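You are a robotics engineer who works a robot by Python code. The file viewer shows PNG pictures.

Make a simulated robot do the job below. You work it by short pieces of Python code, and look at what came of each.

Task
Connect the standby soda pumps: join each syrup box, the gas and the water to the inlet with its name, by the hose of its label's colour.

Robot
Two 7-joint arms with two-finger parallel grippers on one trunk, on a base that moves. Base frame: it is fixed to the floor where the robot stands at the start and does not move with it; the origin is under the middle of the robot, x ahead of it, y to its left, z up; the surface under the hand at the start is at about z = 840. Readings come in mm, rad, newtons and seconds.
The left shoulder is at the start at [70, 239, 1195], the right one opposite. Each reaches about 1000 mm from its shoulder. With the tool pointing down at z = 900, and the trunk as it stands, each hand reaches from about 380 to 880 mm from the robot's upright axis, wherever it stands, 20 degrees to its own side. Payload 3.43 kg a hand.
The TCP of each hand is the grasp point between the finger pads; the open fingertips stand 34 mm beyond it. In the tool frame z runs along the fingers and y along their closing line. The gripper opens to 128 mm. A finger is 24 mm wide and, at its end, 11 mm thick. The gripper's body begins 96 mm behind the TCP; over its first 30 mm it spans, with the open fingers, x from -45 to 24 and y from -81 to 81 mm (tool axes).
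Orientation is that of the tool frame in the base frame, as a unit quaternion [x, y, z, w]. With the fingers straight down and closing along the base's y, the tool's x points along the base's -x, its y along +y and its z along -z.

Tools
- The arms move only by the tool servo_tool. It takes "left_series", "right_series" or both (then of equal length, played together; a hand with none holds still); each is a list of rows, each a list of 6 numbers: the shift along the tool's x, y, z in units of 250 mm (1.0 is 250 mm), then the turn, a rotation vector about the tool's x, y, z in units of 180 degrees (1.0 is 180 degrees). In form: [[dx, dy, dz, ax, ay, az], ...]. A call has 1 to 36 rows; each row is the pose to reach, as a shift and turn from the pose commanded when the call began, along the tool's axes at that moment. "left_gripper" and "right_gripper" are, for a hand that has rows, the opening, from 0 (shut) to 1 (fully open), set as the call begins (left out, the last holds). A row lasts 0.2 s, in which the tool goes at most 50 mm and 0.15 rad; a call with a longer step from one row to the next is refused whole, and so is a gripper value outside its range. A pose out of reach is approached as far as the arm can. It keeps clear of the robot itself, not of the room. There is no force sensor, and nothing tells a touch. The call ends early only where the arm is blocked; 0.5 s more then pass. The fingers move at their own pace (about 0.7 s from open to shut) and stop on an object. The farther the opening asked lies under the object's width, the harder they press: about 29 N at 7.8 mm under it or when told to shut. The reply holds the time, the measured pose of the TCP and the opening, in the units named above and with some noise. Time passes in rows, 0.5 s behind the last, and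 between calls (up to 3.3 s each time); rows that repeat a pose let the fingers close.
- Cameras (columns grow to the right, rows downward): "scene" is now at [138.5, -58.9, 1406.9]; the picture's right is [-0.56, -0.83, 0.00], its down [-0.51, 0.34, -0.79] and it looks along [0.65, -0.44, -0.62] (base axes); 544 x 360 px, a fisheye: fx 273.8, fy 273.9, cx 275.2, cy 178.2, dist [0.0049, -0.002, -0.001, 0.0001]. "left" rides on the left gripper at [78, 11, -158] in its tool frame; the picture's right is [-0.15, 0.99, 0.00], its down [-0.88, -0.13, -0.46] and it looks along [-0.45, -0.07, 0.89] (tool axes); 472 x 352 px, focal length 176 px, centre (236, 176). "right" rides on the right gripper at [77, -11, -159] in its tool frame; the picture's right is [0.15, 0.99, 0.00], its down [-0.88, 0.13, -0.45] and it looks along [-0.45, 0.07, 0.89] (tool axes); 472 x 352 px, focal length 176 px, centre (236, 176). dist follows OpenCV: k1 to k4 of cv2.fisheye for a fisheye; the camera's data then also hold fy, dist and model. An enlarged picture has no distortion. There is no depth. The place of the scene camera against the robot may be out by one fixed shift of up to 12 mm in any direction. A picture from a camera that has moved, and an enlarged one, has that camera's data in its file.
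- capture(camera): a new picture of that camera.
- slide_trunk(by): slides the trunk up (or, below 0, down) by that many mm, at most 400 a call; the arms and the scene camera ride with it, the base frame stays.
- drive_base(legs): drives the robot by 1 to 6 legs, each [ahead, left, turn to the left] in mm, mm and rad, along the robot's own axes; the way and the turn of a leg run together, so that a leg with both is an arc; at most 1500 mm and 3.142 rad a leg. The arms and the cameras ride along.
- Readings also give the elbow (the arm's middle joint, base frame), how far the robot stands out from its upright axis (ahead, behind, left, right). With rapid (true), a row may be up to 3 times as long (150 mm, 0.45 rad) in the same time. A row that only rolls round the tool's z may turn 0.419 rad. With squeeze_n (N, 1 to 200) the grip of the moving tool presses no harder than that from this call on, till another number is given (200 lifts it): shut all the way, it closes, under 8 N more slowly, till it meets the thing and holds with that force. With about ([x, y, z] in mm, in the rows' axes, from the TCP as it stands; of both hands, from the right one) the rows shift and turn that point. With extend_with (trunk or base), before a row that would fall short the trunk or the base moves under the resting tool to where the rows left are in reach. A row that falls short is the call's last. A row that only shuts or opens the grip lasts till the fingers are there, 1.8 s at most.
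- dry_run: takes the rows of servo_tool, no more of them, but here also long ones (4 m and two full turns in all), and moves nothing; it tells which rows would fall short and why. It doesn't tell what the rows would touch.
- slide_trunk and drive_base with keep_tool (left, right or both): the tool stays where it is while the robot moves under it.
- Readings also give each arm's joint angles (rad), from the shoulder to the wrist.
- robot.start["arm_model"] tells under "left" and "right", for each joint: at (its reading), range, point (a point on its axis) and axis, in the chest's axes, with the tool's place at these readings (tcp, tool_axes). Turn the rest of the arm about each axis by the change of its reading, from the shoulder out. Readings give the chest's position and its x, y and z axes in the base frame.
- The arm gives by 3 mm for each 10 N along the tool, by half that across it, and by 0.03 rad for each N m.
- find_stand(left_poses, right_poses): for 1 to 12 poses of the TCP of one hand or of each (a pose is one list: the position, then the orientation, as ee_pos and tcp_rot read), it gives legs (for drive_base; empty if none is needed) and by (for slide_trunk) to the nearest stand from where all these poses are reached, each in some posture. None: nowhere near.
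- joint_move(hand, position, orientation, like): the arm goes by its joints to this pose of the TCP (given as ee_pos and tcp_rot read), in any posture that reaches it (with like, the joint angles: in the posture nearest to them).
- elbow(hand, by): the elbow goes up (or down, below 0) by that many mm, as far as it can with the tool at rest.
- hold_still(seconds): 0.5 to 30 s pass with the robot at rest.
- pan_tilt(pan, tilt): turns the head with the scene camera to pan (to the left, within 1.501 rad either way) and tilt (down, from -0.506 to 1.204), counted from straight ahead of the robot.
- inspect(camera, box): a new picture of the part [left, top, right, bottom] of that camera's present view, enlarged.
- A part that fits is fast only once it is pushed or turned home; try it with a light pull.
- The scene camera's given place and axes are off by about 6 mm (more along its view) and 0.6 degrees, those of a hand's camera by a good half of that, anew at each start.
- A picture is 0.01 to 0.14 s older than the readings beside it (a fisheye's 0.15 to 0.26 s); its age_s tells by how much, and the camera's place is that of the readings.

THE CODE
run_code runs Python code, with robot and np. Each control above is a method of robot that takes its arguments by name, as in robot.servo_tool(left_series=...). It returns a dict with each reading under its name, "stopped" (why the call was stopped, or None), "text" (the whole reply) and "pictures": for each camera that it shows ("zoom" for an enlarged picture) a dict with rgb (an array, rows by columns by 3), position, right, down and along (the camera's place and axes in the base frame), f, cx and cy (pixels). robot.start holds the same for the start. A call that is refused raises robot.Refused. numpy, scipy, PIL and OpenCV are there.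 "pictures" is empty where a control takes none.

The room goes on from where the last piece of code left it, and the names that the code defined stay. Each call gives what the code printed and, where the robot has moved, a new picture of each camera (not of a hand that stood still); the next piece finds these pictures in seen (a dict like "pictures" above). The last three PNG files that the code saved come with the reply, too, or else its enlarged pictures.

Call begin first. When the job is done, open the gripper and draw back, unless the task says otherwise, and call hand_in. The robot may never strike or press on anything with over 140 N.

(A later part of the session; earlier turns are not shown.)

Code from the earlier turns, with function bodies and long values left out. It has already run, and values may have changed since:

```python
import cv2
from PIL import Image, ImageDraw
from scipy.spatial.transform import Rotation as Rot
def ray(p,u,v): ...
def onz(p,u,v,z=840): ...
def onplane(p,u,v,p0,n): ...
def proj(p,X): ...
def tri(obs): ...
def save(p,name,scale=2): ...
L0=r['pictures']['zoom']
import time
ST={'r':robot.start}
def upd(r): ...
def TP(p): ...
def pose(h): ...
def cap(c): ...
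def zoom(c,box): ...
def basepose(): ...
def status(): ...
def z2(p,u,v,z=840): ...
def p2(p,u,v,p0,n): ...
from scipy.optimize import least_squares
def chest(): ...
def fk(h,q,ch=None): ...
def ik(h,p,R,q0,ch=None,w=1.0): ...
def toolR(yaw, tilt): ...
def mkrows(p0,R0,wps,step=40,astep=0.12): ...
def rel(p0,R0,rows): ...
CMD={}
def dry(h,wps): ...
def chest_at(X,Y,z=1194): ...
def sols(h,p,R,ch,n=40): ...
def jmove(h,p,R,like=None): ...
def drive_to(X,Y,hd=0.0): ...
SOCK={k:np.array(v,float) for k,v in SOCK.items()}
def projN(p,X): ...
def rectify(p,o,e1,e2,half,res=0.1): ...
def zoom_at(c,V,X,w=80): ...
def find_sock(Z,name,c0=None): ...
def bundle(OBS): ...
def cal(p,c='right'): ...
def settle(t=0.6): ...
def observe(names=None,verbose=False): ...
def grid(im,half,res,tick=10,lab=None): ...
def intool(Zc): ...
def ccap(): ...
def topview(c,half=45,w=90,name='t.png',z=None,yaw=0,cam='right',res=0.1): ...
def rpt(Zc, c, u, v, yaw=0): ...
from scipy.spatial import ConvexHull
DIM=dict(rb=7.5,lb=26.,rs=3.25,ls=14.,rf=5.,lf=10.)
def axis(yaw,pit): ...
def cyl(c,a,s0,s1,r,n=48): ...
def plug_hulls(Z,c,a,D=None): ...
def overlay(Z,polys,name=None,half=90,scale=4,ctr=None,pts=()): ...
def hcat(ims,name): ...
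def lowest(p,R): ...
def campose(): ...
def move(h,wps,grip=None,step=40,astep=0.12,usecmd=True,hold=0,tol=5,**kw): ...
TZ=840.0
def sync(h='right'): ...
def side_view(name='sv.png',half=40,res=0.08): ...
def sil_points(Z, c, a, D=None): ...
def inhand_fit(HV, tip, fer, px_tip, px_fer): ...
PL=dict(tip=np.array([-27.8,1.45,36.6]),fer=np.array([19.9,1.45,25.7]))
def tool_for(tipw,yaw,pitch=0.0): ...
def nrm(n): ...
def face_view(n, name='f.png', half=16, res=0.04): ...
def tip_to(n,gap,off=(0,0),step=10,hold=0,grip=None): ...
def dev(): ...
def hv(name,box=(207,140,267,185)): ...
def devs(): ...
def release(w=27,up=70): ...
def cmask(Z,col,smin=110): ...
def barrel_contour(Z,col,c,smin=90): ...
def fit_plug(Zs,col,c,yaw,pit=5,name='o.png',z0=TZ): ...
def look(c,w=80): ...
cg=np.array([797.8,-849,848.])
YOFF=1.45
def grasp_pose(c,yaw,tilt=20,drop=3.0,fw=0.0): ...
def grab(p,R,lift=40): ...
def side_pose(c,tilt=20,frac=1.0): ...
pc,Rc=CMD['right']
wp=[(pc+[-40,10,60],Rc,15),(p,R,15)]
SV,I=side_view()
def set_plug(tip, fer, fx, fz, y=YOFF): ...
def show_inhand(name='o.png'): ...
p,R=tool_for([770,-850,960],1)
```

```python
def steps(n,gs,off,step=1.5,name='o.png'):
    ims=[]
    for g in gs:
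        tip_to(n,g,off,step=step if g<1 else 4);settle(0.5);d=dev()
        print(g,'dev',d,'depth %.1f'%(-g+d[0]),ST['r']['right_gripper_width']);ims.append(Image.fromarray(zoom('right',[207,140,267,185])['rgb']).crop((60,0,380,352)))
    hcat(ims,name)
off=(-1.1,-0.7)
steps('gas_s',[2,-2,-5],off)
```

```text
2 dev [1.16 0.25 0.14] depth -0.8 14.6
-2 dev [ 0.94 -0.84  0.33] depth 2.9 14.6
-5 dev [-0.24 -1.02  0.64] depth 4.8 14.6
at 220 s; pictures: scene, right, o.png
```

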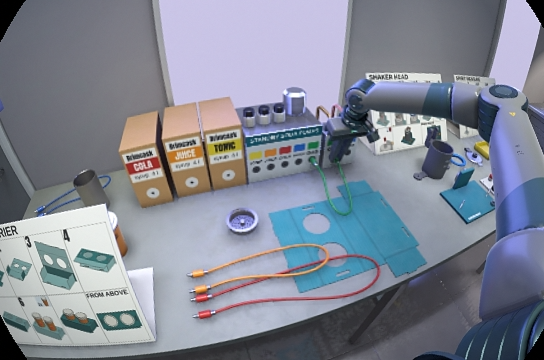

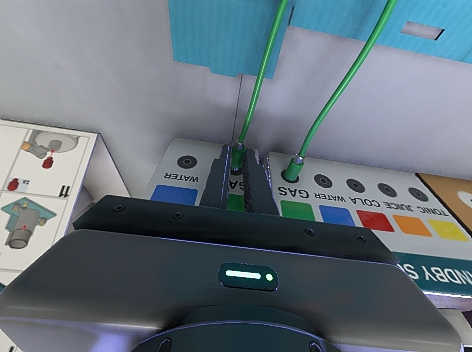

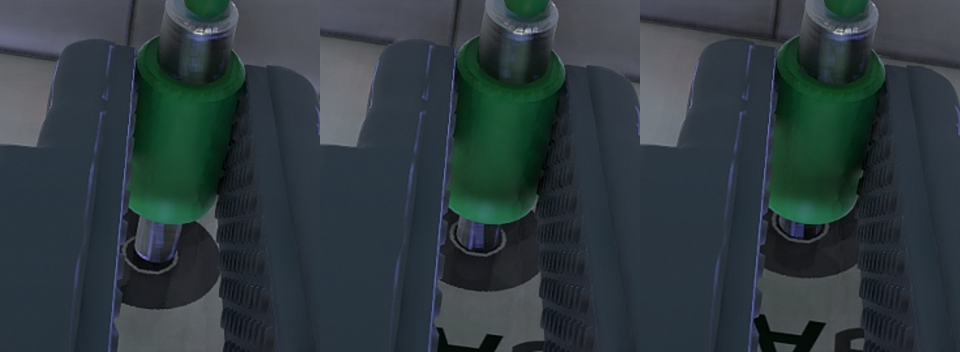

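```python
steps('gas_s',[-9,-12,-14,-16,-12],off,step=1.2)
```

```text
-9 dev [-1.27 -0.57  1.09] depth 7.7 14.6
-12 dev [-3.15 -1.15  0.99] depth 8.8 14.6
-14 dev [-2.61 -0.72  0.83] depth 11.4 14.6
-16 dev [-2.31 -0.31  1.01] depth 13.7 14.6
-12 dev [ 1.49 -1.58  0.59] depth 13.5 14.6
at 227 s; pictures: scene, right, o.png
```

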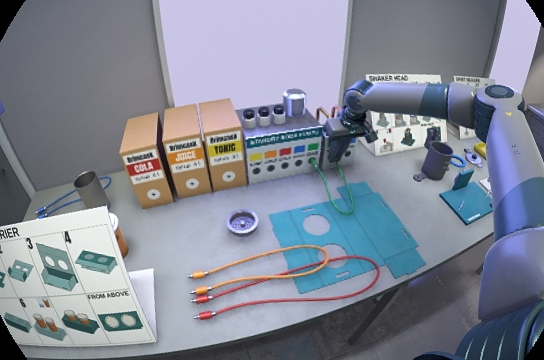

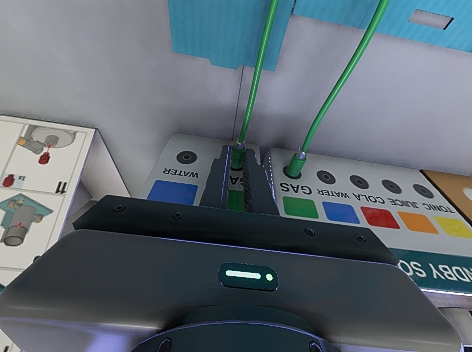

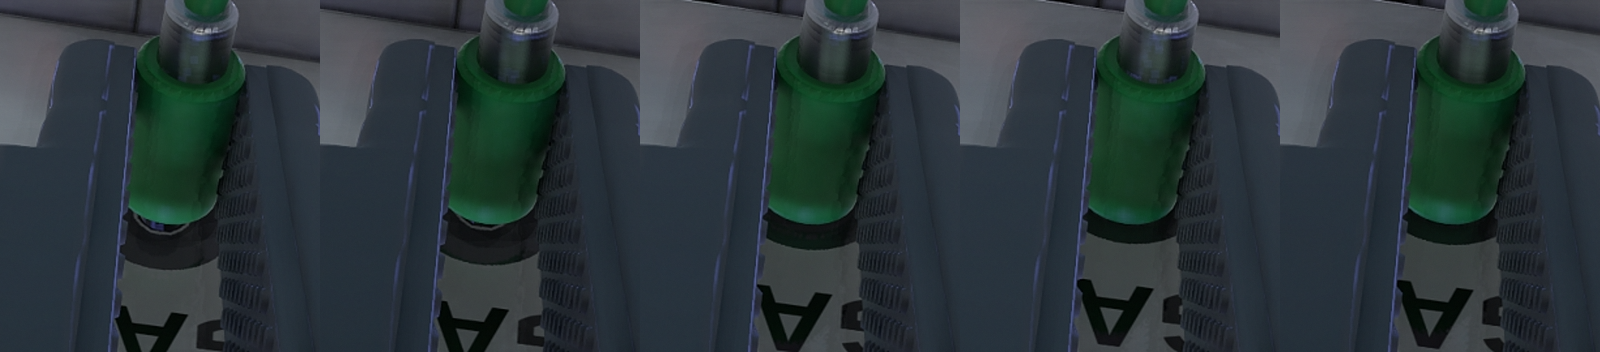

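```python
off=(-0.3,-1.4)
tip_to('gas_s',-13,off,step=1.5)
tip_to('gas_s',-13,off,grip=24,hold=2)
tip_to('gas_s',-10,off,step=1.5)
tip_to('gas_s',-10,off,grip=0,hold=3)
steps('gas_s',[-10,-14,-8,-10],off,step=1.2)
release();sync()
Z=look(SOCK['gas_s']+[-15,0,0]);save(Z,'h0.png',2)
```

```text
-10 dev [ 0.9  -0.7  -1.02] depth 10.9 14.7
-14 dev [-2.52 -0.35 -0.36] depth 11.5 14.7
-8 dev [ 2.89  0.17 -1.12] depth 10.9 14.7
-10 dev [ 1.19 -0.39 -0.14] depth 11.2 14.7
at 240 s; pictures: scene, right, o.png, h0.png
```

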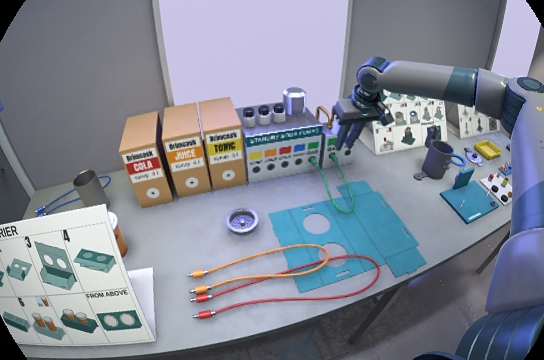

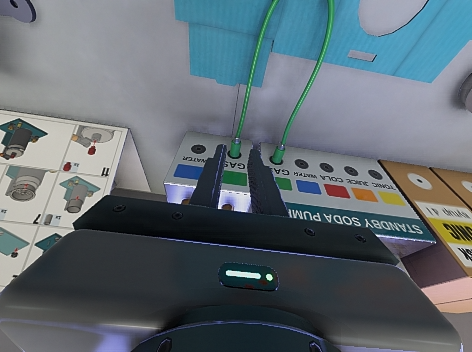

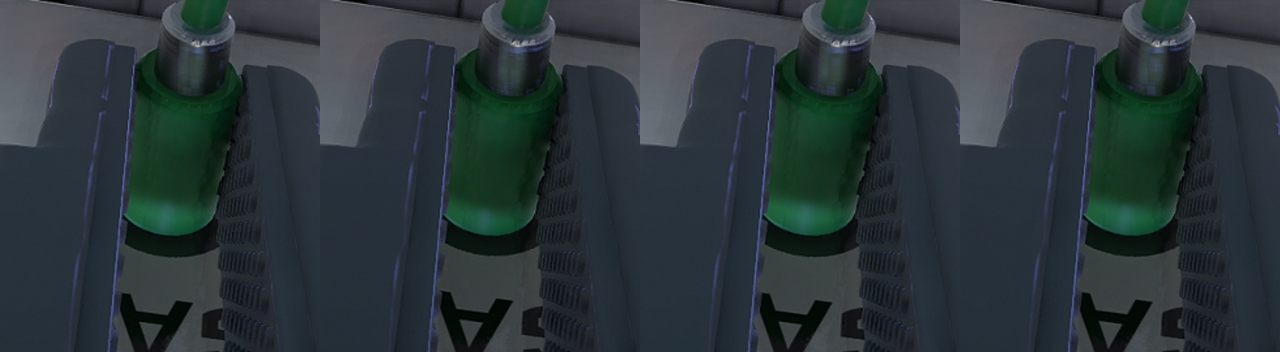

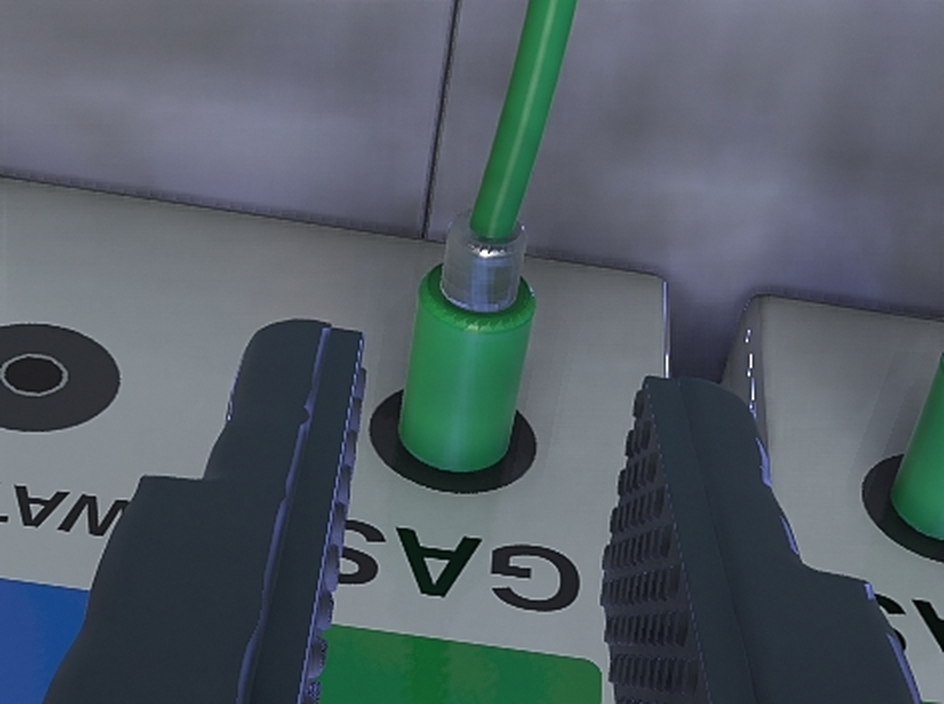

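```python
move('right',[([720,-800,1100],toolR(0,20)),([640,-720,1260],toolR(0,15))],grip=34)
upd(robot.pan_tilt(pan=0.6,tilt=0.6))
Vs=cap('scene');save(Vs,'s1.png',2)
upd(robot.pan_tilt(pan=1.4,tilt=0.7))
Vs2=cap('scene');save(Vs2,'s2.png',2)
L0t=TP(L0)
for n,uv in dict(y1t=(126,61),y1c=(145,72),y1f=(162,83),y2t=(107,92),y2c=(127,100),y2f=(145,107),yloop=(274,175),b1t=(325,216),b1c=(306,222),b1f=(293,227),b2t=(334,240),b2c=(317,246),b2f=(303,250),bloop=(135,280)).items(): print(n,onz(L0t,*uv,848))
status()
```

```text
y1t [680.11 -73.5  848.  ]
y1c [691.32 -51.9  848.  ]
y1f [702.93 -32.25 848.  ]
y2t [ 717.73 -101.14  848.  ]
y2c [725.99 -77.48 848.  ]
y2f [733.29 -55.81 848.  ]
yloop [814.19 110.85 848.  ]
b1t [871.75 186.55 848.  ]
b1c [882.92 160.23 848.  ]
b1f [892.11 142.1  848.  ]
b2t [910.02 203.84 848.  ]
b2c [921.64 179.81 848.  ]
b2f [929.72 159.62 848.  ]
bloop [998.76 -95.93 848.  ]
left [ 644.6  -41.6 1332. ] x [-1.0, 0.003, -0.0] z [0.0, -0.002, -1.0] w 127.9 q [2.477, 0.819, -1.983, 1.36, -1.04, 1.962, -2.628] elb [ 364.33   84.88 1425.7 ]
right [ 636.43 -719.73 1260.5 ] x [-0.965, 0.003, -0.261] z [0.261, -0.001, -0.965] w 33.7 q [2.47, 0.822, -1.941, 1.869, 1.998, -1.56, 0.974] elb [ 364.34 -980.17 1420.7 ]
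base [88.293, -449.963, 0.006] chest z 1184.6 t 245.4
at 245 s; pictures: scene, right, s1.png, s2.png
```

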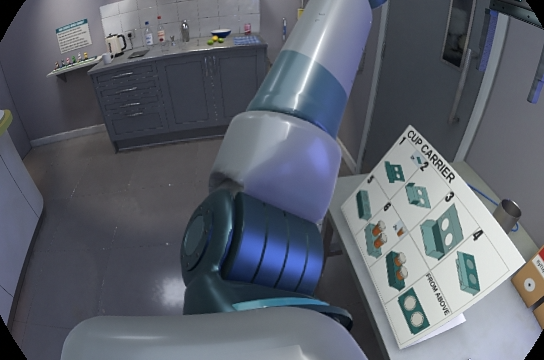

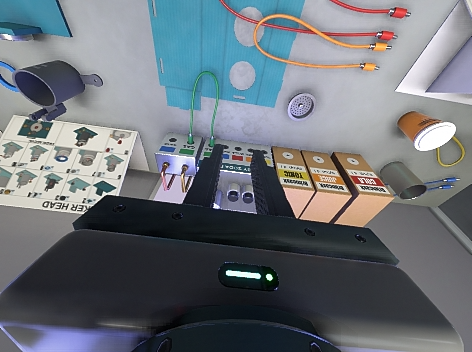

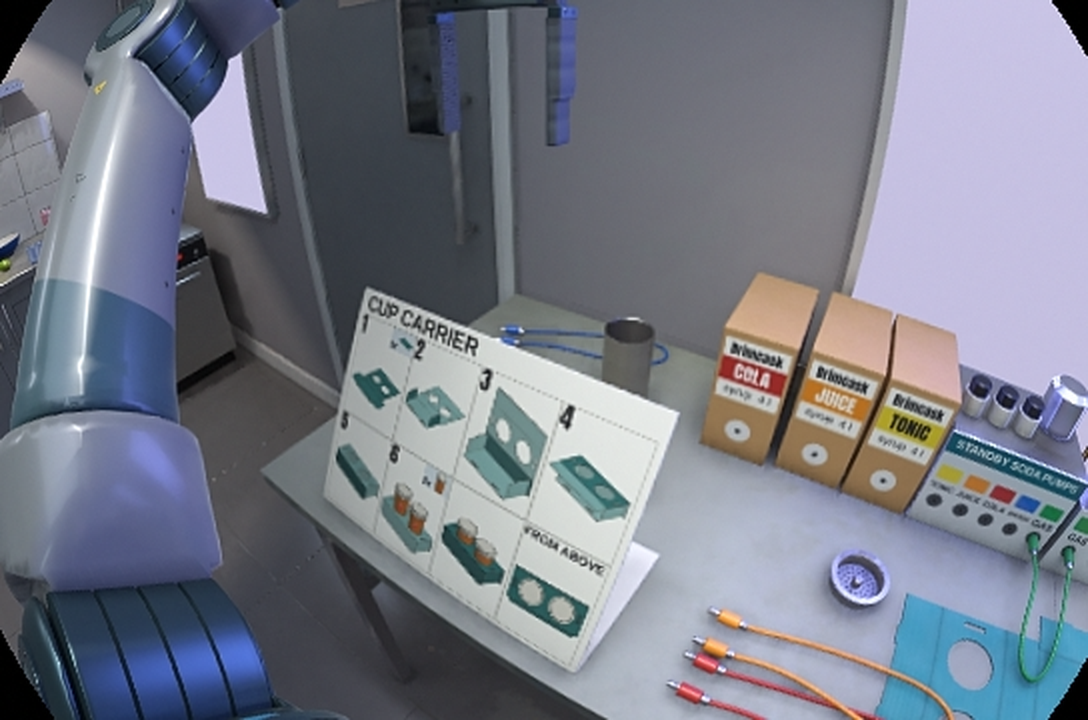

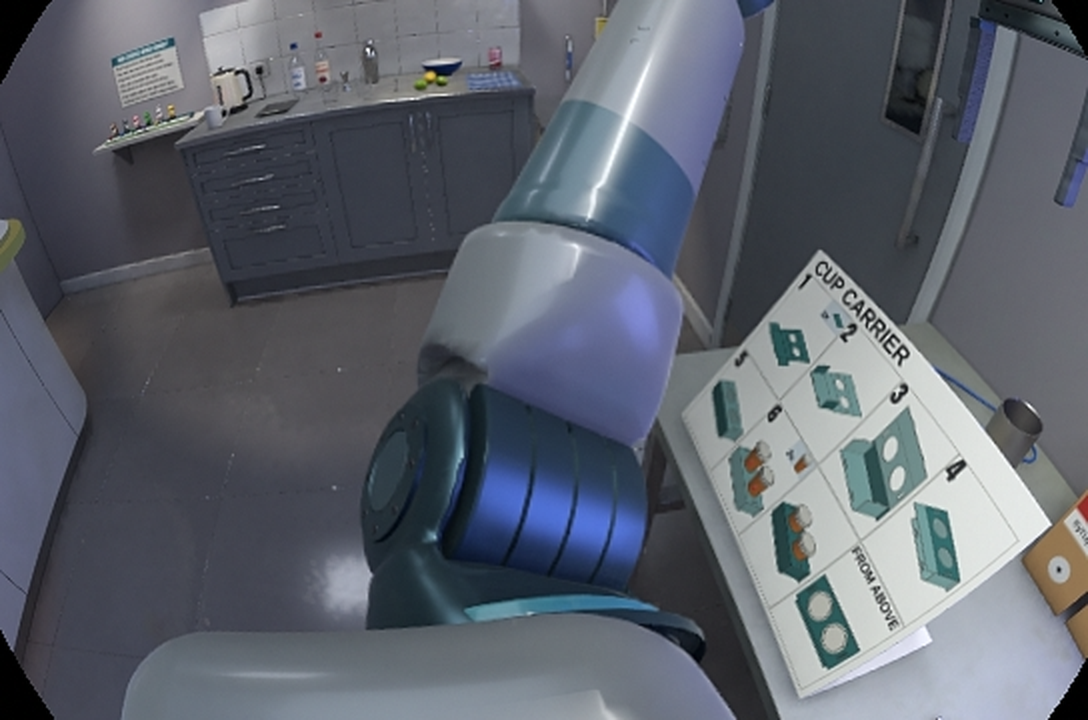

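```python
def card_clear(pts,p):
    # least distance of the arm's centre line to the card's top edge
    P=np.r_[pts[1:],[p]];best=1e9
    for a_,b_ in zip(P[:-1],P[1:]):
        for t in np.linspace(0,1,15):
            q=a_+(b_-a_)*t;best=min(best,np.linalg.norm(q-[577,np.clip(q[1],-275,137),1104]))
    return best
q0=np.array(ST['r']['right_joint angles'])
for name,(c,yaw) in dict(yellow=([726,-77.5,848],-109),blue=([883,160,848],115)).items():
  p,R=grasp_pose(c,yaw)
  for X,Y,Zc in [(90,100,1190),(90,100,1340),(90,250,1340),(130,250,1300),(130,400,1300),(130,400,1190)]:
    ch=chest_at(X,Y,Zc)
    q,e=ik('right',p,R,np.array([1.9,0.7,-2.1,1.5,1.6,-1.0,0.8-np.radians(yaw)]),ch,w=0.5);a_,B_,pts=fk('right',q,ch)
    print(name,(X,Y,Zc),q,round(e,1),pts[3].round(),round(card_clear(pts,a_)))
```

```text
yellow (90, 100, 1190) [ 1.77  0.27 -2.2   1.44  1.8  -1.39  2.95] 0.0 [ 573. -227. 1258.] 128
yellow (90, 100, 1340) [ 1.52  0.21 -2.24  1.25  1.67 -1.26  2.94] 0.0 [ 582. -200. 1299.] 142
yellow (90, 250, 1340) [ 1.55  0.46 -2.29  1.34  1.6  -1.18  2.79] 0.0 [ 553. -156. 1313.] 135
yellow (130, 250, 1300) [ 1.66  0.53 -2.32  1.57  1.58 -1.21  2.92] 0.0 [ 580. -184. 1314.] 144
yellow (130, 400, 1300) [ 1.67  0.76 -2.37  1.48  1.53 -1.16  2.64] 0.0 [ 526. -116. 1313.] 126
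yellow (130, 400, 1190) [ 1.88  0.82 -2.35  1.6   1.6  -1.32  2.61] 0.0 [ 499. -135. 1266.] 102
blue (90, 100, 1190) [ 1.46 -0.2  -1.7   0.17  2.01 -1.42 -1.68] 24.8 [ 570.  -22. 1141.] 36
blue (90, 100, 1340) [ 1.27 -0.19 -1.78  0.17  2.03 -1.2  -1.73] 49.7 [ 553.  -26. 1213.] 98
blue (90, 250, 1340) [ 1.28 -0.01 -1.95  0.17  2.24 -1.28 -1.92] 29.2 [ 566.   47. 1210.] 101
blue (130, 250, 1300) [ 1.34  0.15 -1.78  0.54  2.03 -1.29 -1.71] 0.0 [ 615.  -19. 1200.] 102
blue (130, 400, 1300) [ 1.34  0.33 -1.77  0.51  2.05 -1.36 -1.93] 0.0 [ 602.   53. 1201.] 100
blue (130, 400, 1190) [ 1.52  0.44 -1.81  0.76  2.09 -1.41 -1.77] 0.0 [ 599.    8. 1164.] 62
at 245 s; pictures: none, as the robot has not moved
```

```python
upd(robot.slide_trunk(by=155));CMD.clear()
upd(robot.pan_tilt(pan=-0.3,tilt=0.75))
drive_to(90,280)
sync()
p,R=grasp_pose([726,-77.5,848],-109)
print(dry('right',[(p+[0,0,400],toolR(-55,15)),(p+[0,0,330],R),(p,R)]))
status()
```

```text
every row is in reach
left [ 653.68  683.63 1486.2 ] x [-1.0, 0.009, -0.0] z [0.0, -0.002, -1.0] w 127.9 q [2.48, 0.817, -1.988, 1.361, -1.037, 1.96, -2.628] elb [ 370.88  814.38 1581.8 ]
right [ 640.76    7.67 1414.6 ] x [-0.966, 0.012, -0.26] z [0.26, -0.005, -0.966] w 33.7 q [2.471, 0.822, -1.943, 1.871, 2.0, -1.56, 0.974] elb [ 367.14 -251.76 1574.7 ]
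base [95.191, 280.324, -0.006] chest z 1339.6 t 254.9
at 255 s; pictures: scene, right, left
```

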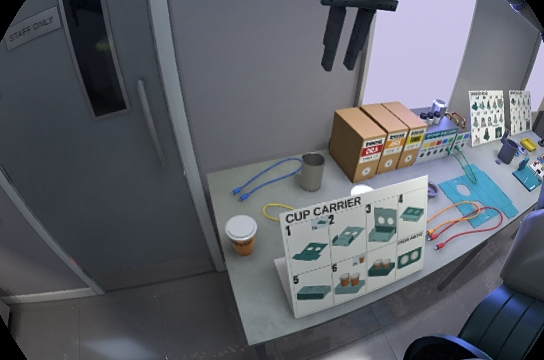

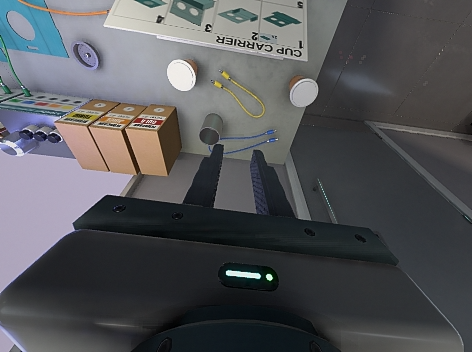

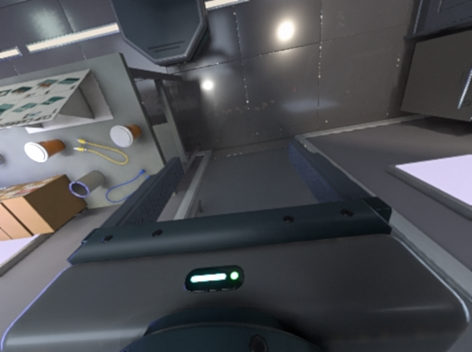

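```python
Ya=look([800,0,880],200);save(Ya,'a.png',2)
move('right',[([760,-20,1260],toolR(-55,10),25)]);sync()
Yb=look([780,-40,880],240);save(Yb,'b.png',2)
Yc=look([726,-77,848],80)
status()
```

```text
left [ 652.78  684.06 1486.1 ] x [-1.0, 0.011, -0.0] z [0.0, -0.002, -1.0] w 127.9 q [2.482, 0.82, -1.988, 1.365, -1.037, 1.96, -2.627] elb [ 370.13  813.09 1580.2 ]
right [ 758.97  -21.3  1258.8 ] x [-0.562, 0.808, -0.176] z [0.102, -0.143, -0.984] w 33.7 q [2.199, 0.639, -2.173, 1.587, 1.887, -1.417, 1.738] elb [ 462.33 -194.22 1537.9 ]
base [95.191, 280.324, -0.006] chest z 1340.1 t 257.7
at 258 s; pictures: scene, right, a.png, b.png
```

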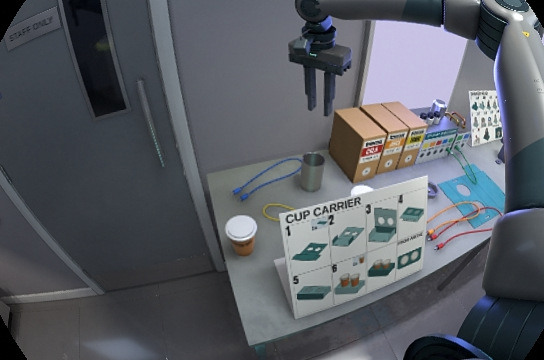

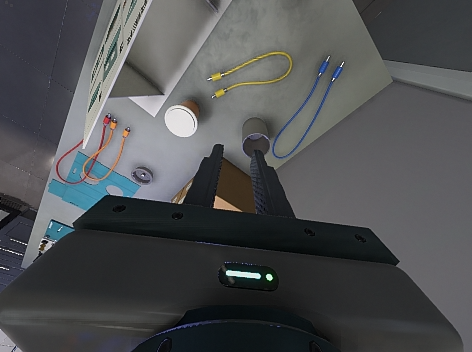

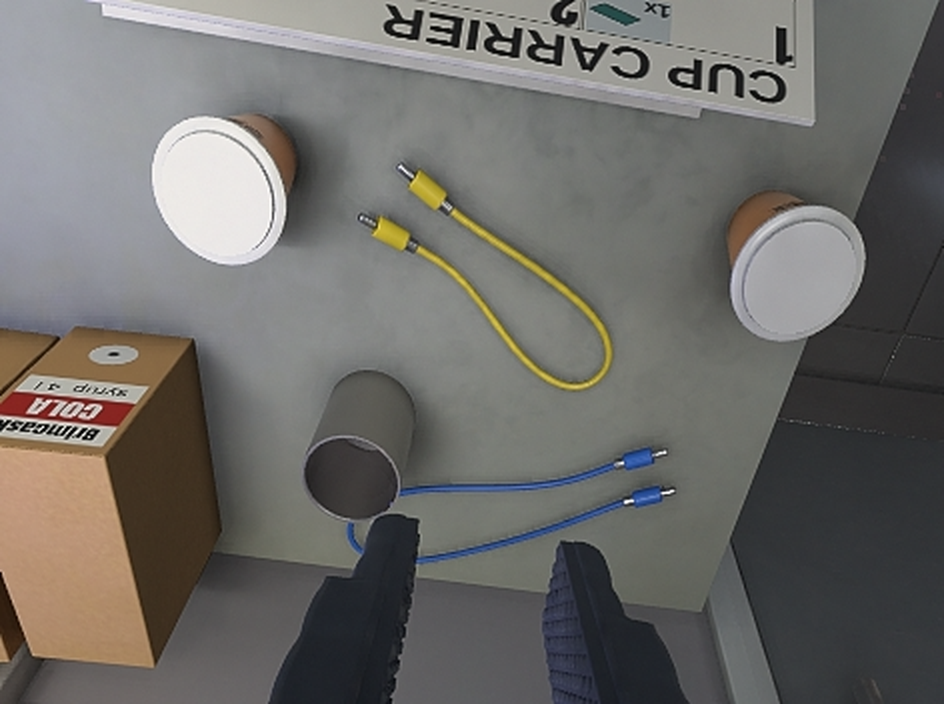

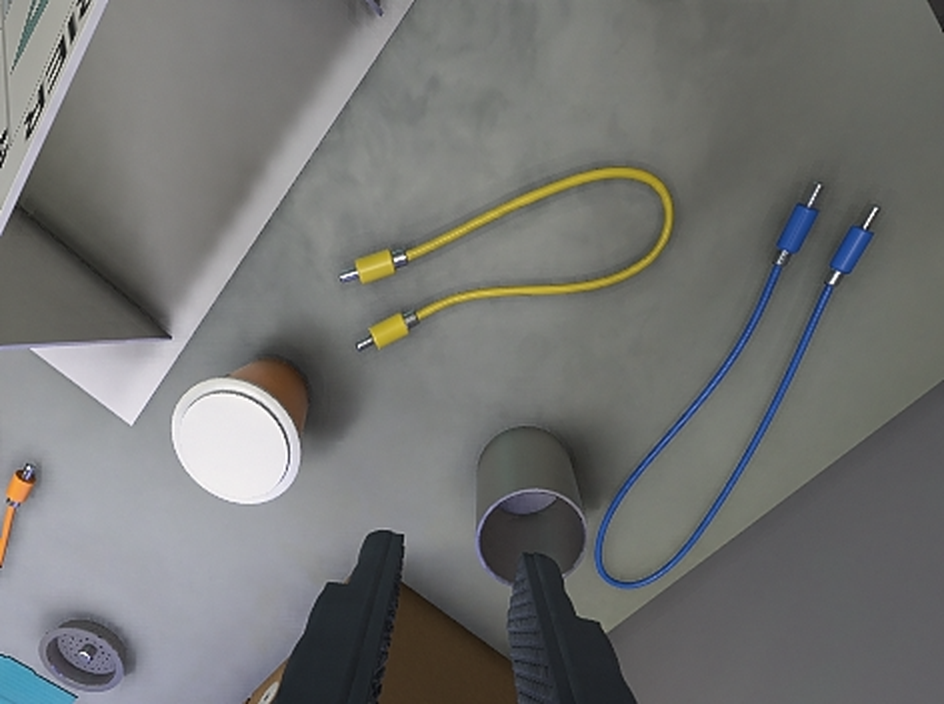

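```python
def t2(*obs): return tri([(Z,u/2,v/2) for Z,u,v in obs])
print('steel',t2((Ya,352,477),(Yb,531,538)),'papercup',t2((Ya,216,194),(Yb,232,446)))
print('cup2',onz(Ya,800/2,273/2,953),'card',onz(Ya,813/2,123/2,1104),onz(Ya,0,0,1104),'stand',onz(Yb,133/2,424/2),onz(Yb,413/2,0))
print('blue',t2((Ya,638,459),(Yb,797,228)),t2((Ya,648,496),(Yb,852,250)),t2((Ya,666,452),(Yb,819,183)),t2((Ya,676,491),(Yb,877,206)))
cy=t2((Ya,391,233),(Yb,389,331))[0];print('yellow',cy,t2((Ya,427,189),(Yb,375,266)))
cy[2]=849
p,R=grasp_pose(cy,-109,22)
move('right',[(p+[0,0,300],R,20),(p+[0,0,120],R,15)],astep=0.1);sync()
Yd=look(cy)
x=fit_plug([Yc,Yd],'yellow',cy,-109);status()
```

```text
steel (array([881.43, -83.  , 965.21]), array([0.41, 0.41])) papercup (array([ 691.96, -179.13,  956.61]), array([0.25, 0.25]))
cup2 [683.06 210.77 953.  ] card [ 580.58  137.66 1104.  ] [ 587.14 -222.98 1104.  ] stand [ 622.62 -283.26  840.  ] [622.03  69.73 840.  ]
blue (array([882.05, 161.6 , 863.27]), array([0.59, 0.59])) (array([923.57, 182.89, 853.83]), array([1.25, 1.25])) (array([867.28, 182.24, 870.99]), array([0.73, 0.73])) (array([905.93, 202.79, 868.07]), array([1.47, 1.47]))
yellow [728.56 -75.55 855.4 ] (array([694.29, -50.57, 853.94]), array([0.61, 0.61]))
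plug [ 728.72  -75.98  853.76 -111.15   -4.63] rms 0.37
left [ 652.64  684.23 1486.2 ] x [-1.0, 0.011, -0.0] z [0.0, -0.002, -1.0] w 127.9 q [2.484, 0.817, -1.988, 1.361, -1.037, 1.963, -2.628] elb [ 370.85  810.18 1580.6 ]
right [731.75 -62.9  998.4 ] x [0.299, 0.877, -0.376] z [-0.127, -0.354, -0.927] w 33.7 q [1.723, 0.595, -2.173, 1.51, 1.597, -1.424, 2.775] elb [ 531.8  -178.57 1374.4 ]
base [95.191, 280.324, -0.006] chest z 1338.2 t 263.6
at 264 s; pictures: scene, right, o.png
```

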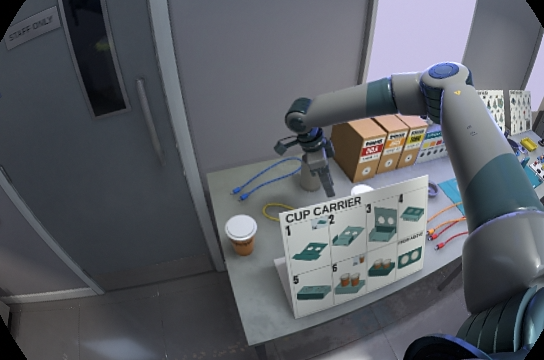

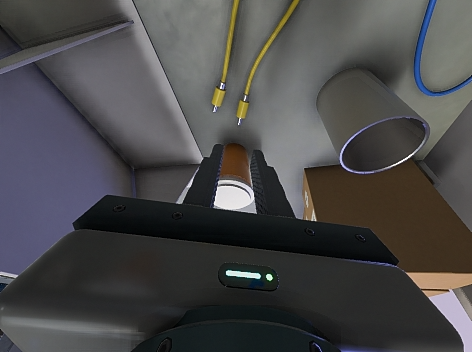

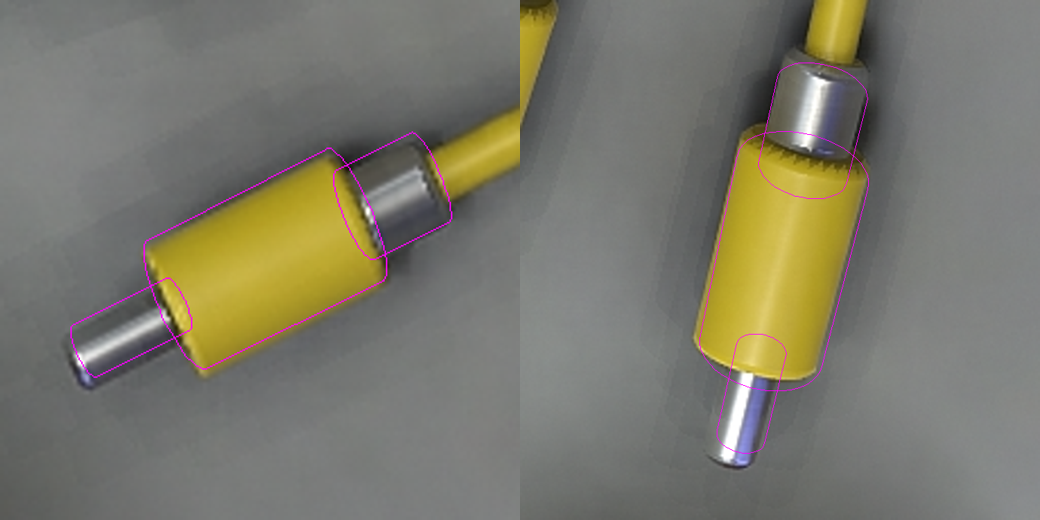

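```python
def model_rings(c,a):
    h=DIM['lb']/2;out=[]
    for s0,s1,r,ch in ((-h,h,DIM['rb'],.9),(h-1,h+DIM['ls'],DIM['rs'],.8),(-h-DIM['lf'],-h+1,DIM['rf'],.8)):
        out.append(np.r_[cyl(c,a,s0+ch,s1-ch,r,32),cyl(c,a,s0,s1,r-ch,32)])
    return out
def hulls(Z,c,a,o=(0,0)):
    return [ConvexHull(projN(Z,X)+o) for X in model_rings(c,a)]
def sdist(H,P): return np.min([np.max(P@h.equations[:,:2].T+h.equations[:,2],1) for h in H],0)
def edge_pts(Z,c,a,o,rng_,px):
    H=hulls(Z,c,a,o);P=[];N=[]
    for h in H:
        V=h.points[h.vertices];L=np.r_[0,np.cumsum(np.linalg.norm(np.roll(V,-1,0)-V,axis=1))];Vc=np.r_[V,V[:1]]
        t=np.arange(0,L[-1],0.8*px);p=np.c_[np.interp(t,L,Vc[:,0]),np.interp(t,L,Vc[:,1])]
        i=np.argmax(p@h.equations[:,:2].T+h.equations[:,2],1);n=h.equations[i,:2]
        ok=sdist(H,p+n*px*0.8)>0.7*px;P.append(p[ok]);N.append(n[ok])
    P=np.concatenate(P);N=np.concatenate(N)
    img=Z.setdefault('_b',cv2.GaussianBlur(np.asarray(Z['rgb']).astype(np.float32),(0,0),0.8))
    t=np.arange(-rng_*px,rng_*px+.01,0.25);G=(P[:,None]+t[None,:,None]*N[:,None]-.5).astype(np.float32)
    pr=cv2.remap(img,G[...,0],G[...,1],cv2.INTER_LINEAR,borderMode=cv2.BORDER_REPLICATE)
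    g=np.linalg.norm(np.gradient(pr,axis=1),axis=2)*4
    j=np.argmax(g*np.exp(-(t/(rng_*px))**2),1);ok=g[np.arange(len(j)),j]>4
    return (P+t[j,None]*N)[ok]
def fit_edges(Zs,x0,name='o.png',z0=TZ,zw=1.0,pits=(0,8,16)):
    best=None
    for pit in pits:
        x=np.r_[x0[:4],pit,np.zeros(2*len(Zs))]
        pxs=[Z['f']/((x[:3]-Z['position'])@Z['along']) for Z in Zs]
        for rng_ in (2.0,1.5,1.0,0.7):
            E=[edge_pts(Z,x[:3],axis(x[3],x[4]),x[5+2*i:7+2*i]*pxs[i],rng_,pxs[i]) for i,Z in enumerate(Zs)]
            def f(x):
                a=axis(x[3],x[4]);res=[]
                for i,Z in enumerate(Zs):
                    d=sdist(hulls(Z,x[:3],a,x[5+2*i:7+2*i]*pxs[i]),E[i])/pxs[i]/0.3
                    res.append(np.sign(d)*np.sqrt(np.log1p(d*d)))
                    res.append(x[5+2*i:7+2*i]/(0.4+0.002*np.linalg.norm(x[:3]-Z['position'])))
                zc=z0+DIM['rb']*np.cos(np.radians(x[4]))+DIM['lb']/2*abs(np.sin(np.radians(x[4])))
                return np.r_[np.concatenate(res),(x[2]-zc)*zw]
            x1=x.copy()
            s_=least_squares(lambda d:f(x1+(d-1)),np.ones(len(x)),diff_step=1e-2,max_nfev=12);x=x1+s_.x-1
        sc=s_.cost/sum(map(len,E))
        if best is None or sc<best[0]:best=(sc,x)
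    sc,x=best;ims=[]
    for i,Z in enumerate(Zs):
        H=hulls(Z,x[:3],axis(x[3],x[4]),x[5+2*i:7+2*i]*pxs[i])
        ims.append(overlay(Z,[h.points[h.vertices] for h in H],half=int(pxs[i]*32),scale=3).resize((520,520)))
    hcat(ims,name);print('plug',x,'cost',round(sc,3));return x
t0=time.time();x=fit_edges([Yc,Yd],x);print(time.time()-t0)
```

```text
plug [ 728.48  -77.19  850.2  -113.87   14.54    0.59    0.94   -0.5    -0.  ] cost 0.105
7.5738685131073
at 264 s; pictures: o.png
```

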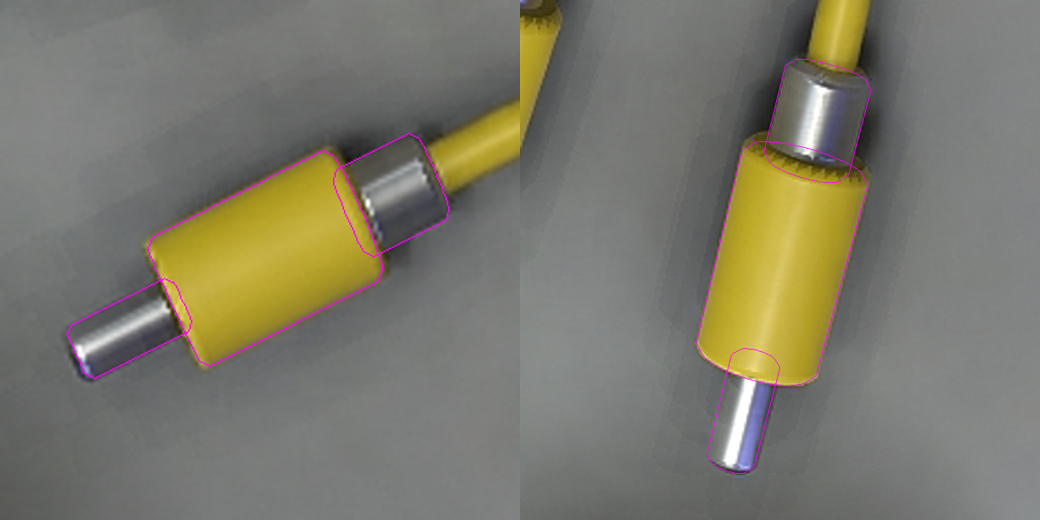

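```python
def hover(c,yaw,tilt,drop=3.0,fw=-2.0,w=30,h=18):
    p,R=grasp_pose(c,yaw,tilt,drop,fw);print('lowest',round(lowest(p,R),1))
    t=dry('right',[(p+[0,0,60],R),(p,R)])
    if 'every row' not in t: print(t);return None,None
    move('right',[(p+[0,0,60],R,15),(p+[0,0,h+8],R,10)],grip=w);sync()
    move('right',[(p+[0,0,h],R,10)]);settle();print('dev',dev())
    Z,im=topview(np.array(c),35,80,'t.png',yaw=yaw)
    return p,R
cy=np.array([728.5,-77.2,850.3])
p,R=hover(cy,-113.9,33);status()
```

```text
lowest 840.8
dev [ 0.08 -1.42 -0.56]
left [ 652.67  684.54 1486.2 ] x [-1.0, 0.011, -0.0] z [0.0, -0.002, -1.0] w 127.9 q [2.487, 0.812, -1.986, 1.349, -1.035, 1.97, -2.634] elb [ 367.99  811.62 1574.7 ]
right [736.24 -60.42 893.2 ] x [0.336, 0.766, -0.549] z [-0.222, -0.502, -0.836] w 29.7 q [1.491, 0.426, -2.164, 1.227, 1.517, -1.501, 2.829] elb [ 562.33 -110.01 1284.5 ]
base [95.191, 280.324, -0.006] chest z 1335.1 t 267.9
at 268 s; pictures: scene, right, t.png
```

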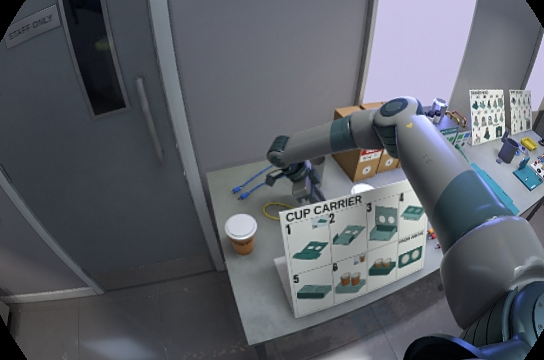

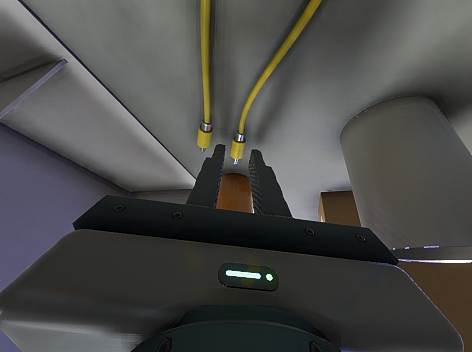

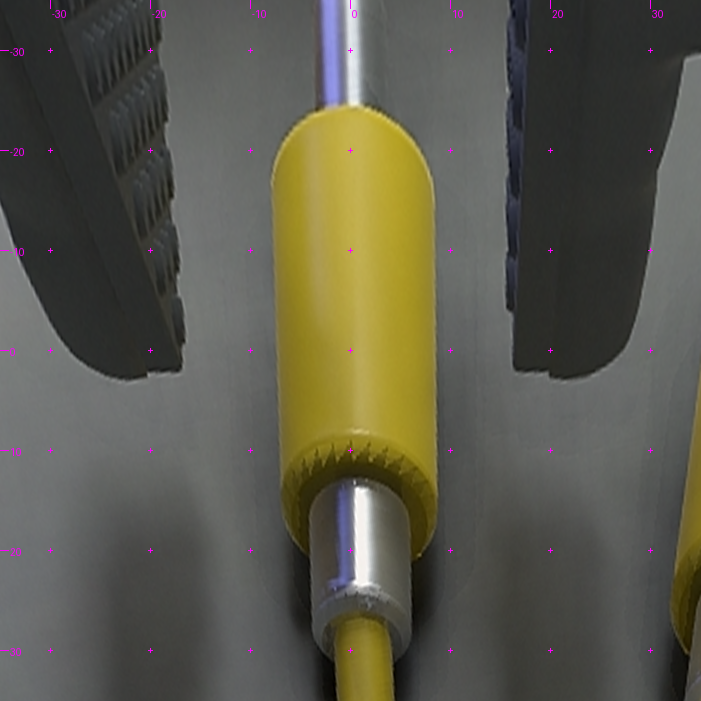

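```python
def grab(p,R,lift=40):
    d0=dev()
    move('right',[(p-0.5*d0,R,5)],hold=1);d=dev();print('dev',d0,d)
    e=d-0.5*d0;e[2]=0
    if np.linalg.norm(e)>1.0: move('right',[(p-0.5*d0-0.6*e,R,5)])
    p=CMD['right'][0]
    move('right',[(p,R)],grip=0,hold=4)
    move('right',[(p+[0,0,lift],R,8)]);settle();print('width',ST['r']['right_gripper_width'])
    save(zoom('right',[197,125,277,185]),'h1.png',2)
grab(p,R,60)
```

```text
dev [ 0.08 -1.42 -0.56] [ 0.25 -1.24 -0.34]
width 14.5
at 274 s; pictures: scene, right, h1.png
```

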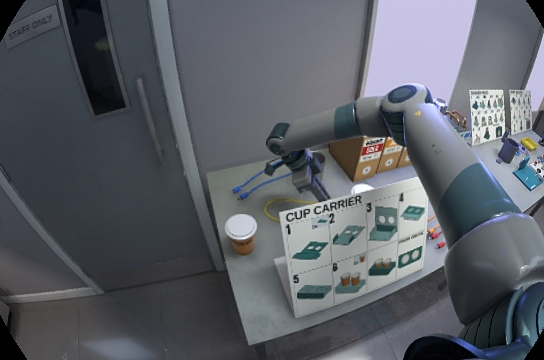

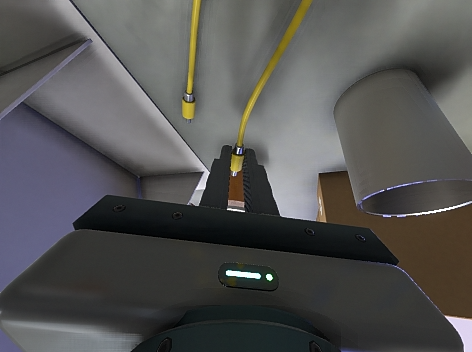

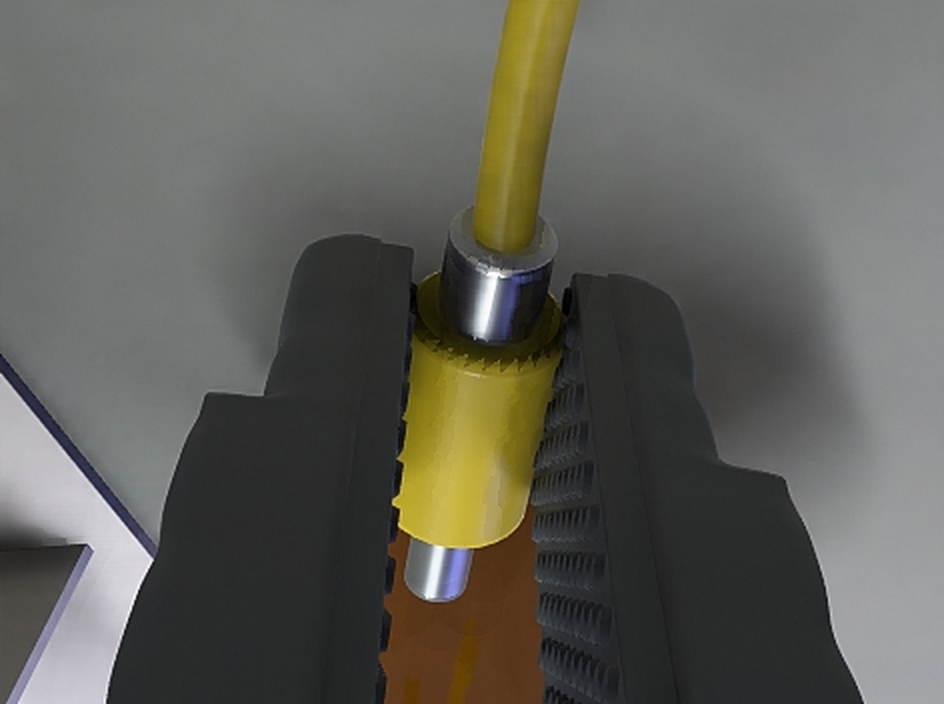

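```python
wp=[([735,-50,1150],toolR(-105,22),20),([735,-50,1500],toolR(-100,20),15)]
print(dry('right',wp))
move('right',wp);settle(1.0)
save(cap('scene'),'s1.png',2)
print(ST['r']['trunk travel left (down, up)'])
upd(robot.slide_trunk(by=100));sync();status()
upd(robot.pan_tilt(pan=-0.4,tilt=0.55))
save(cap('scene'),'s2.png',2)
```

```text
every row is in reach
[-816.0, 124.0]
left [ 654.31  685.5  1586.6 ] x [-1.0, 0.011, -0.0] z [0.0, -0.002, -1.0] w 127.9 q [2.485, 0.813, -1.986, 1.351, -1.035, 1.969, -2.632] elb [ 371.73  811.8  1679.3 ]
right [ 736.82  -49.57 1599.3 ] x [0.165, 0.923, -0.349] z [-0.062, -0.343, -0.937] w 14.5 q [2.405, 0.4, -2.155, 1.038, 2.0, -2.011, 2.136] elb [ 446.28 -101.95 1725.2 ]
base [95.191, 280.324, -0.006] chest z 1434.3 t 287.9
at 290 s; pictures: scene, right, left, s1.png, s2.png
```

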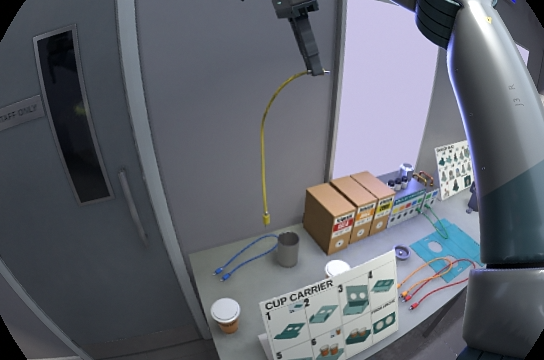

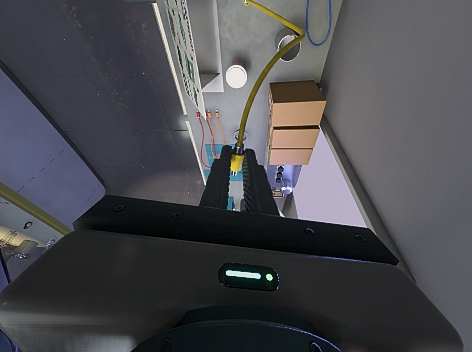

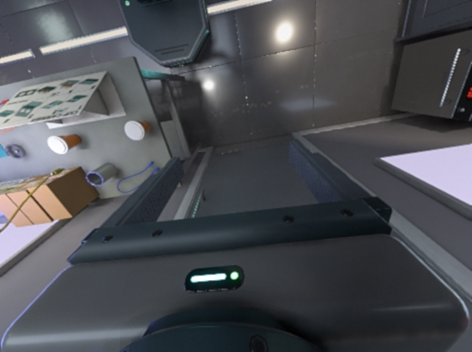

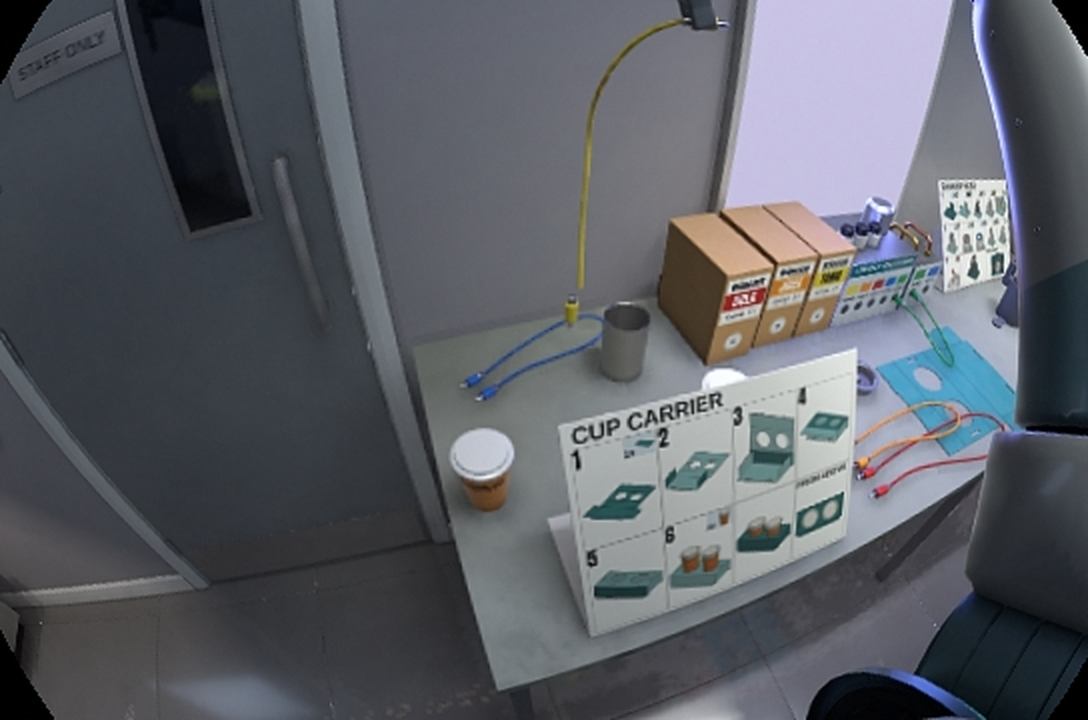

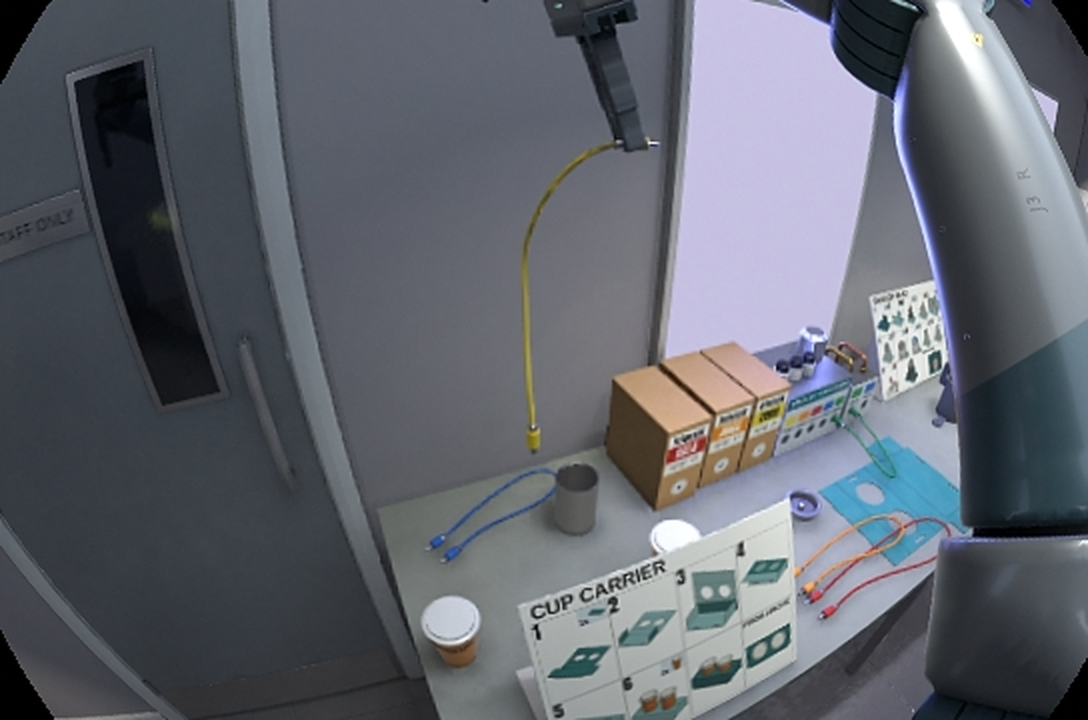

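```python
drive_to(95,-330);sync()
upd(robot.pan_tilt(pan=-0.1,tilt=0.55))
pc,Rc=CMD['right']
p,R=side_pose([640,-440,1500]);print(p,R.round(2))
wp=[([720,-560,1540],toolR(0,20),15),(p,R,15)]
print(dry('right',wp))
move('right',wp,astep=0.08);settle(1)
SV,I=side_view();print(SV['position']);status()
```

```text
[ 647.51 -452.57 1526.18] [[-0.36 -0.9  -0.25]
 [-0.88  0.23  0.42]
 [-0.32  0.37 -0.87]]
every row is in reach
[ -0.38 429.29  29.99]
left [ 654.48   73.1  1585.6 ] x [-1.0, 0.013, -0.0] z [0.0, -0.002, -1.0] w 127.9 q [2.485, 0.813, -1.986, 1.351, -1.035, 1.97, -2.632] elb [ 371.37  200.92 1680.1 ]
right [ 648.2  -454.31 1526.  ] x [-0.361, -0.876, -0.318] z [-0.248, 0.419, -0.873] w 14.4 q [2.025, 0.6, -1.477, 1.466, 2.393, -1.71, -0.18] elb [ 491.33 -789.21 1602.4 ]
base [91.372, -331.589, -0.003] chest z 1435.2 t 309.7
at 310 s; pictures: scene, right, left, sv.png
```

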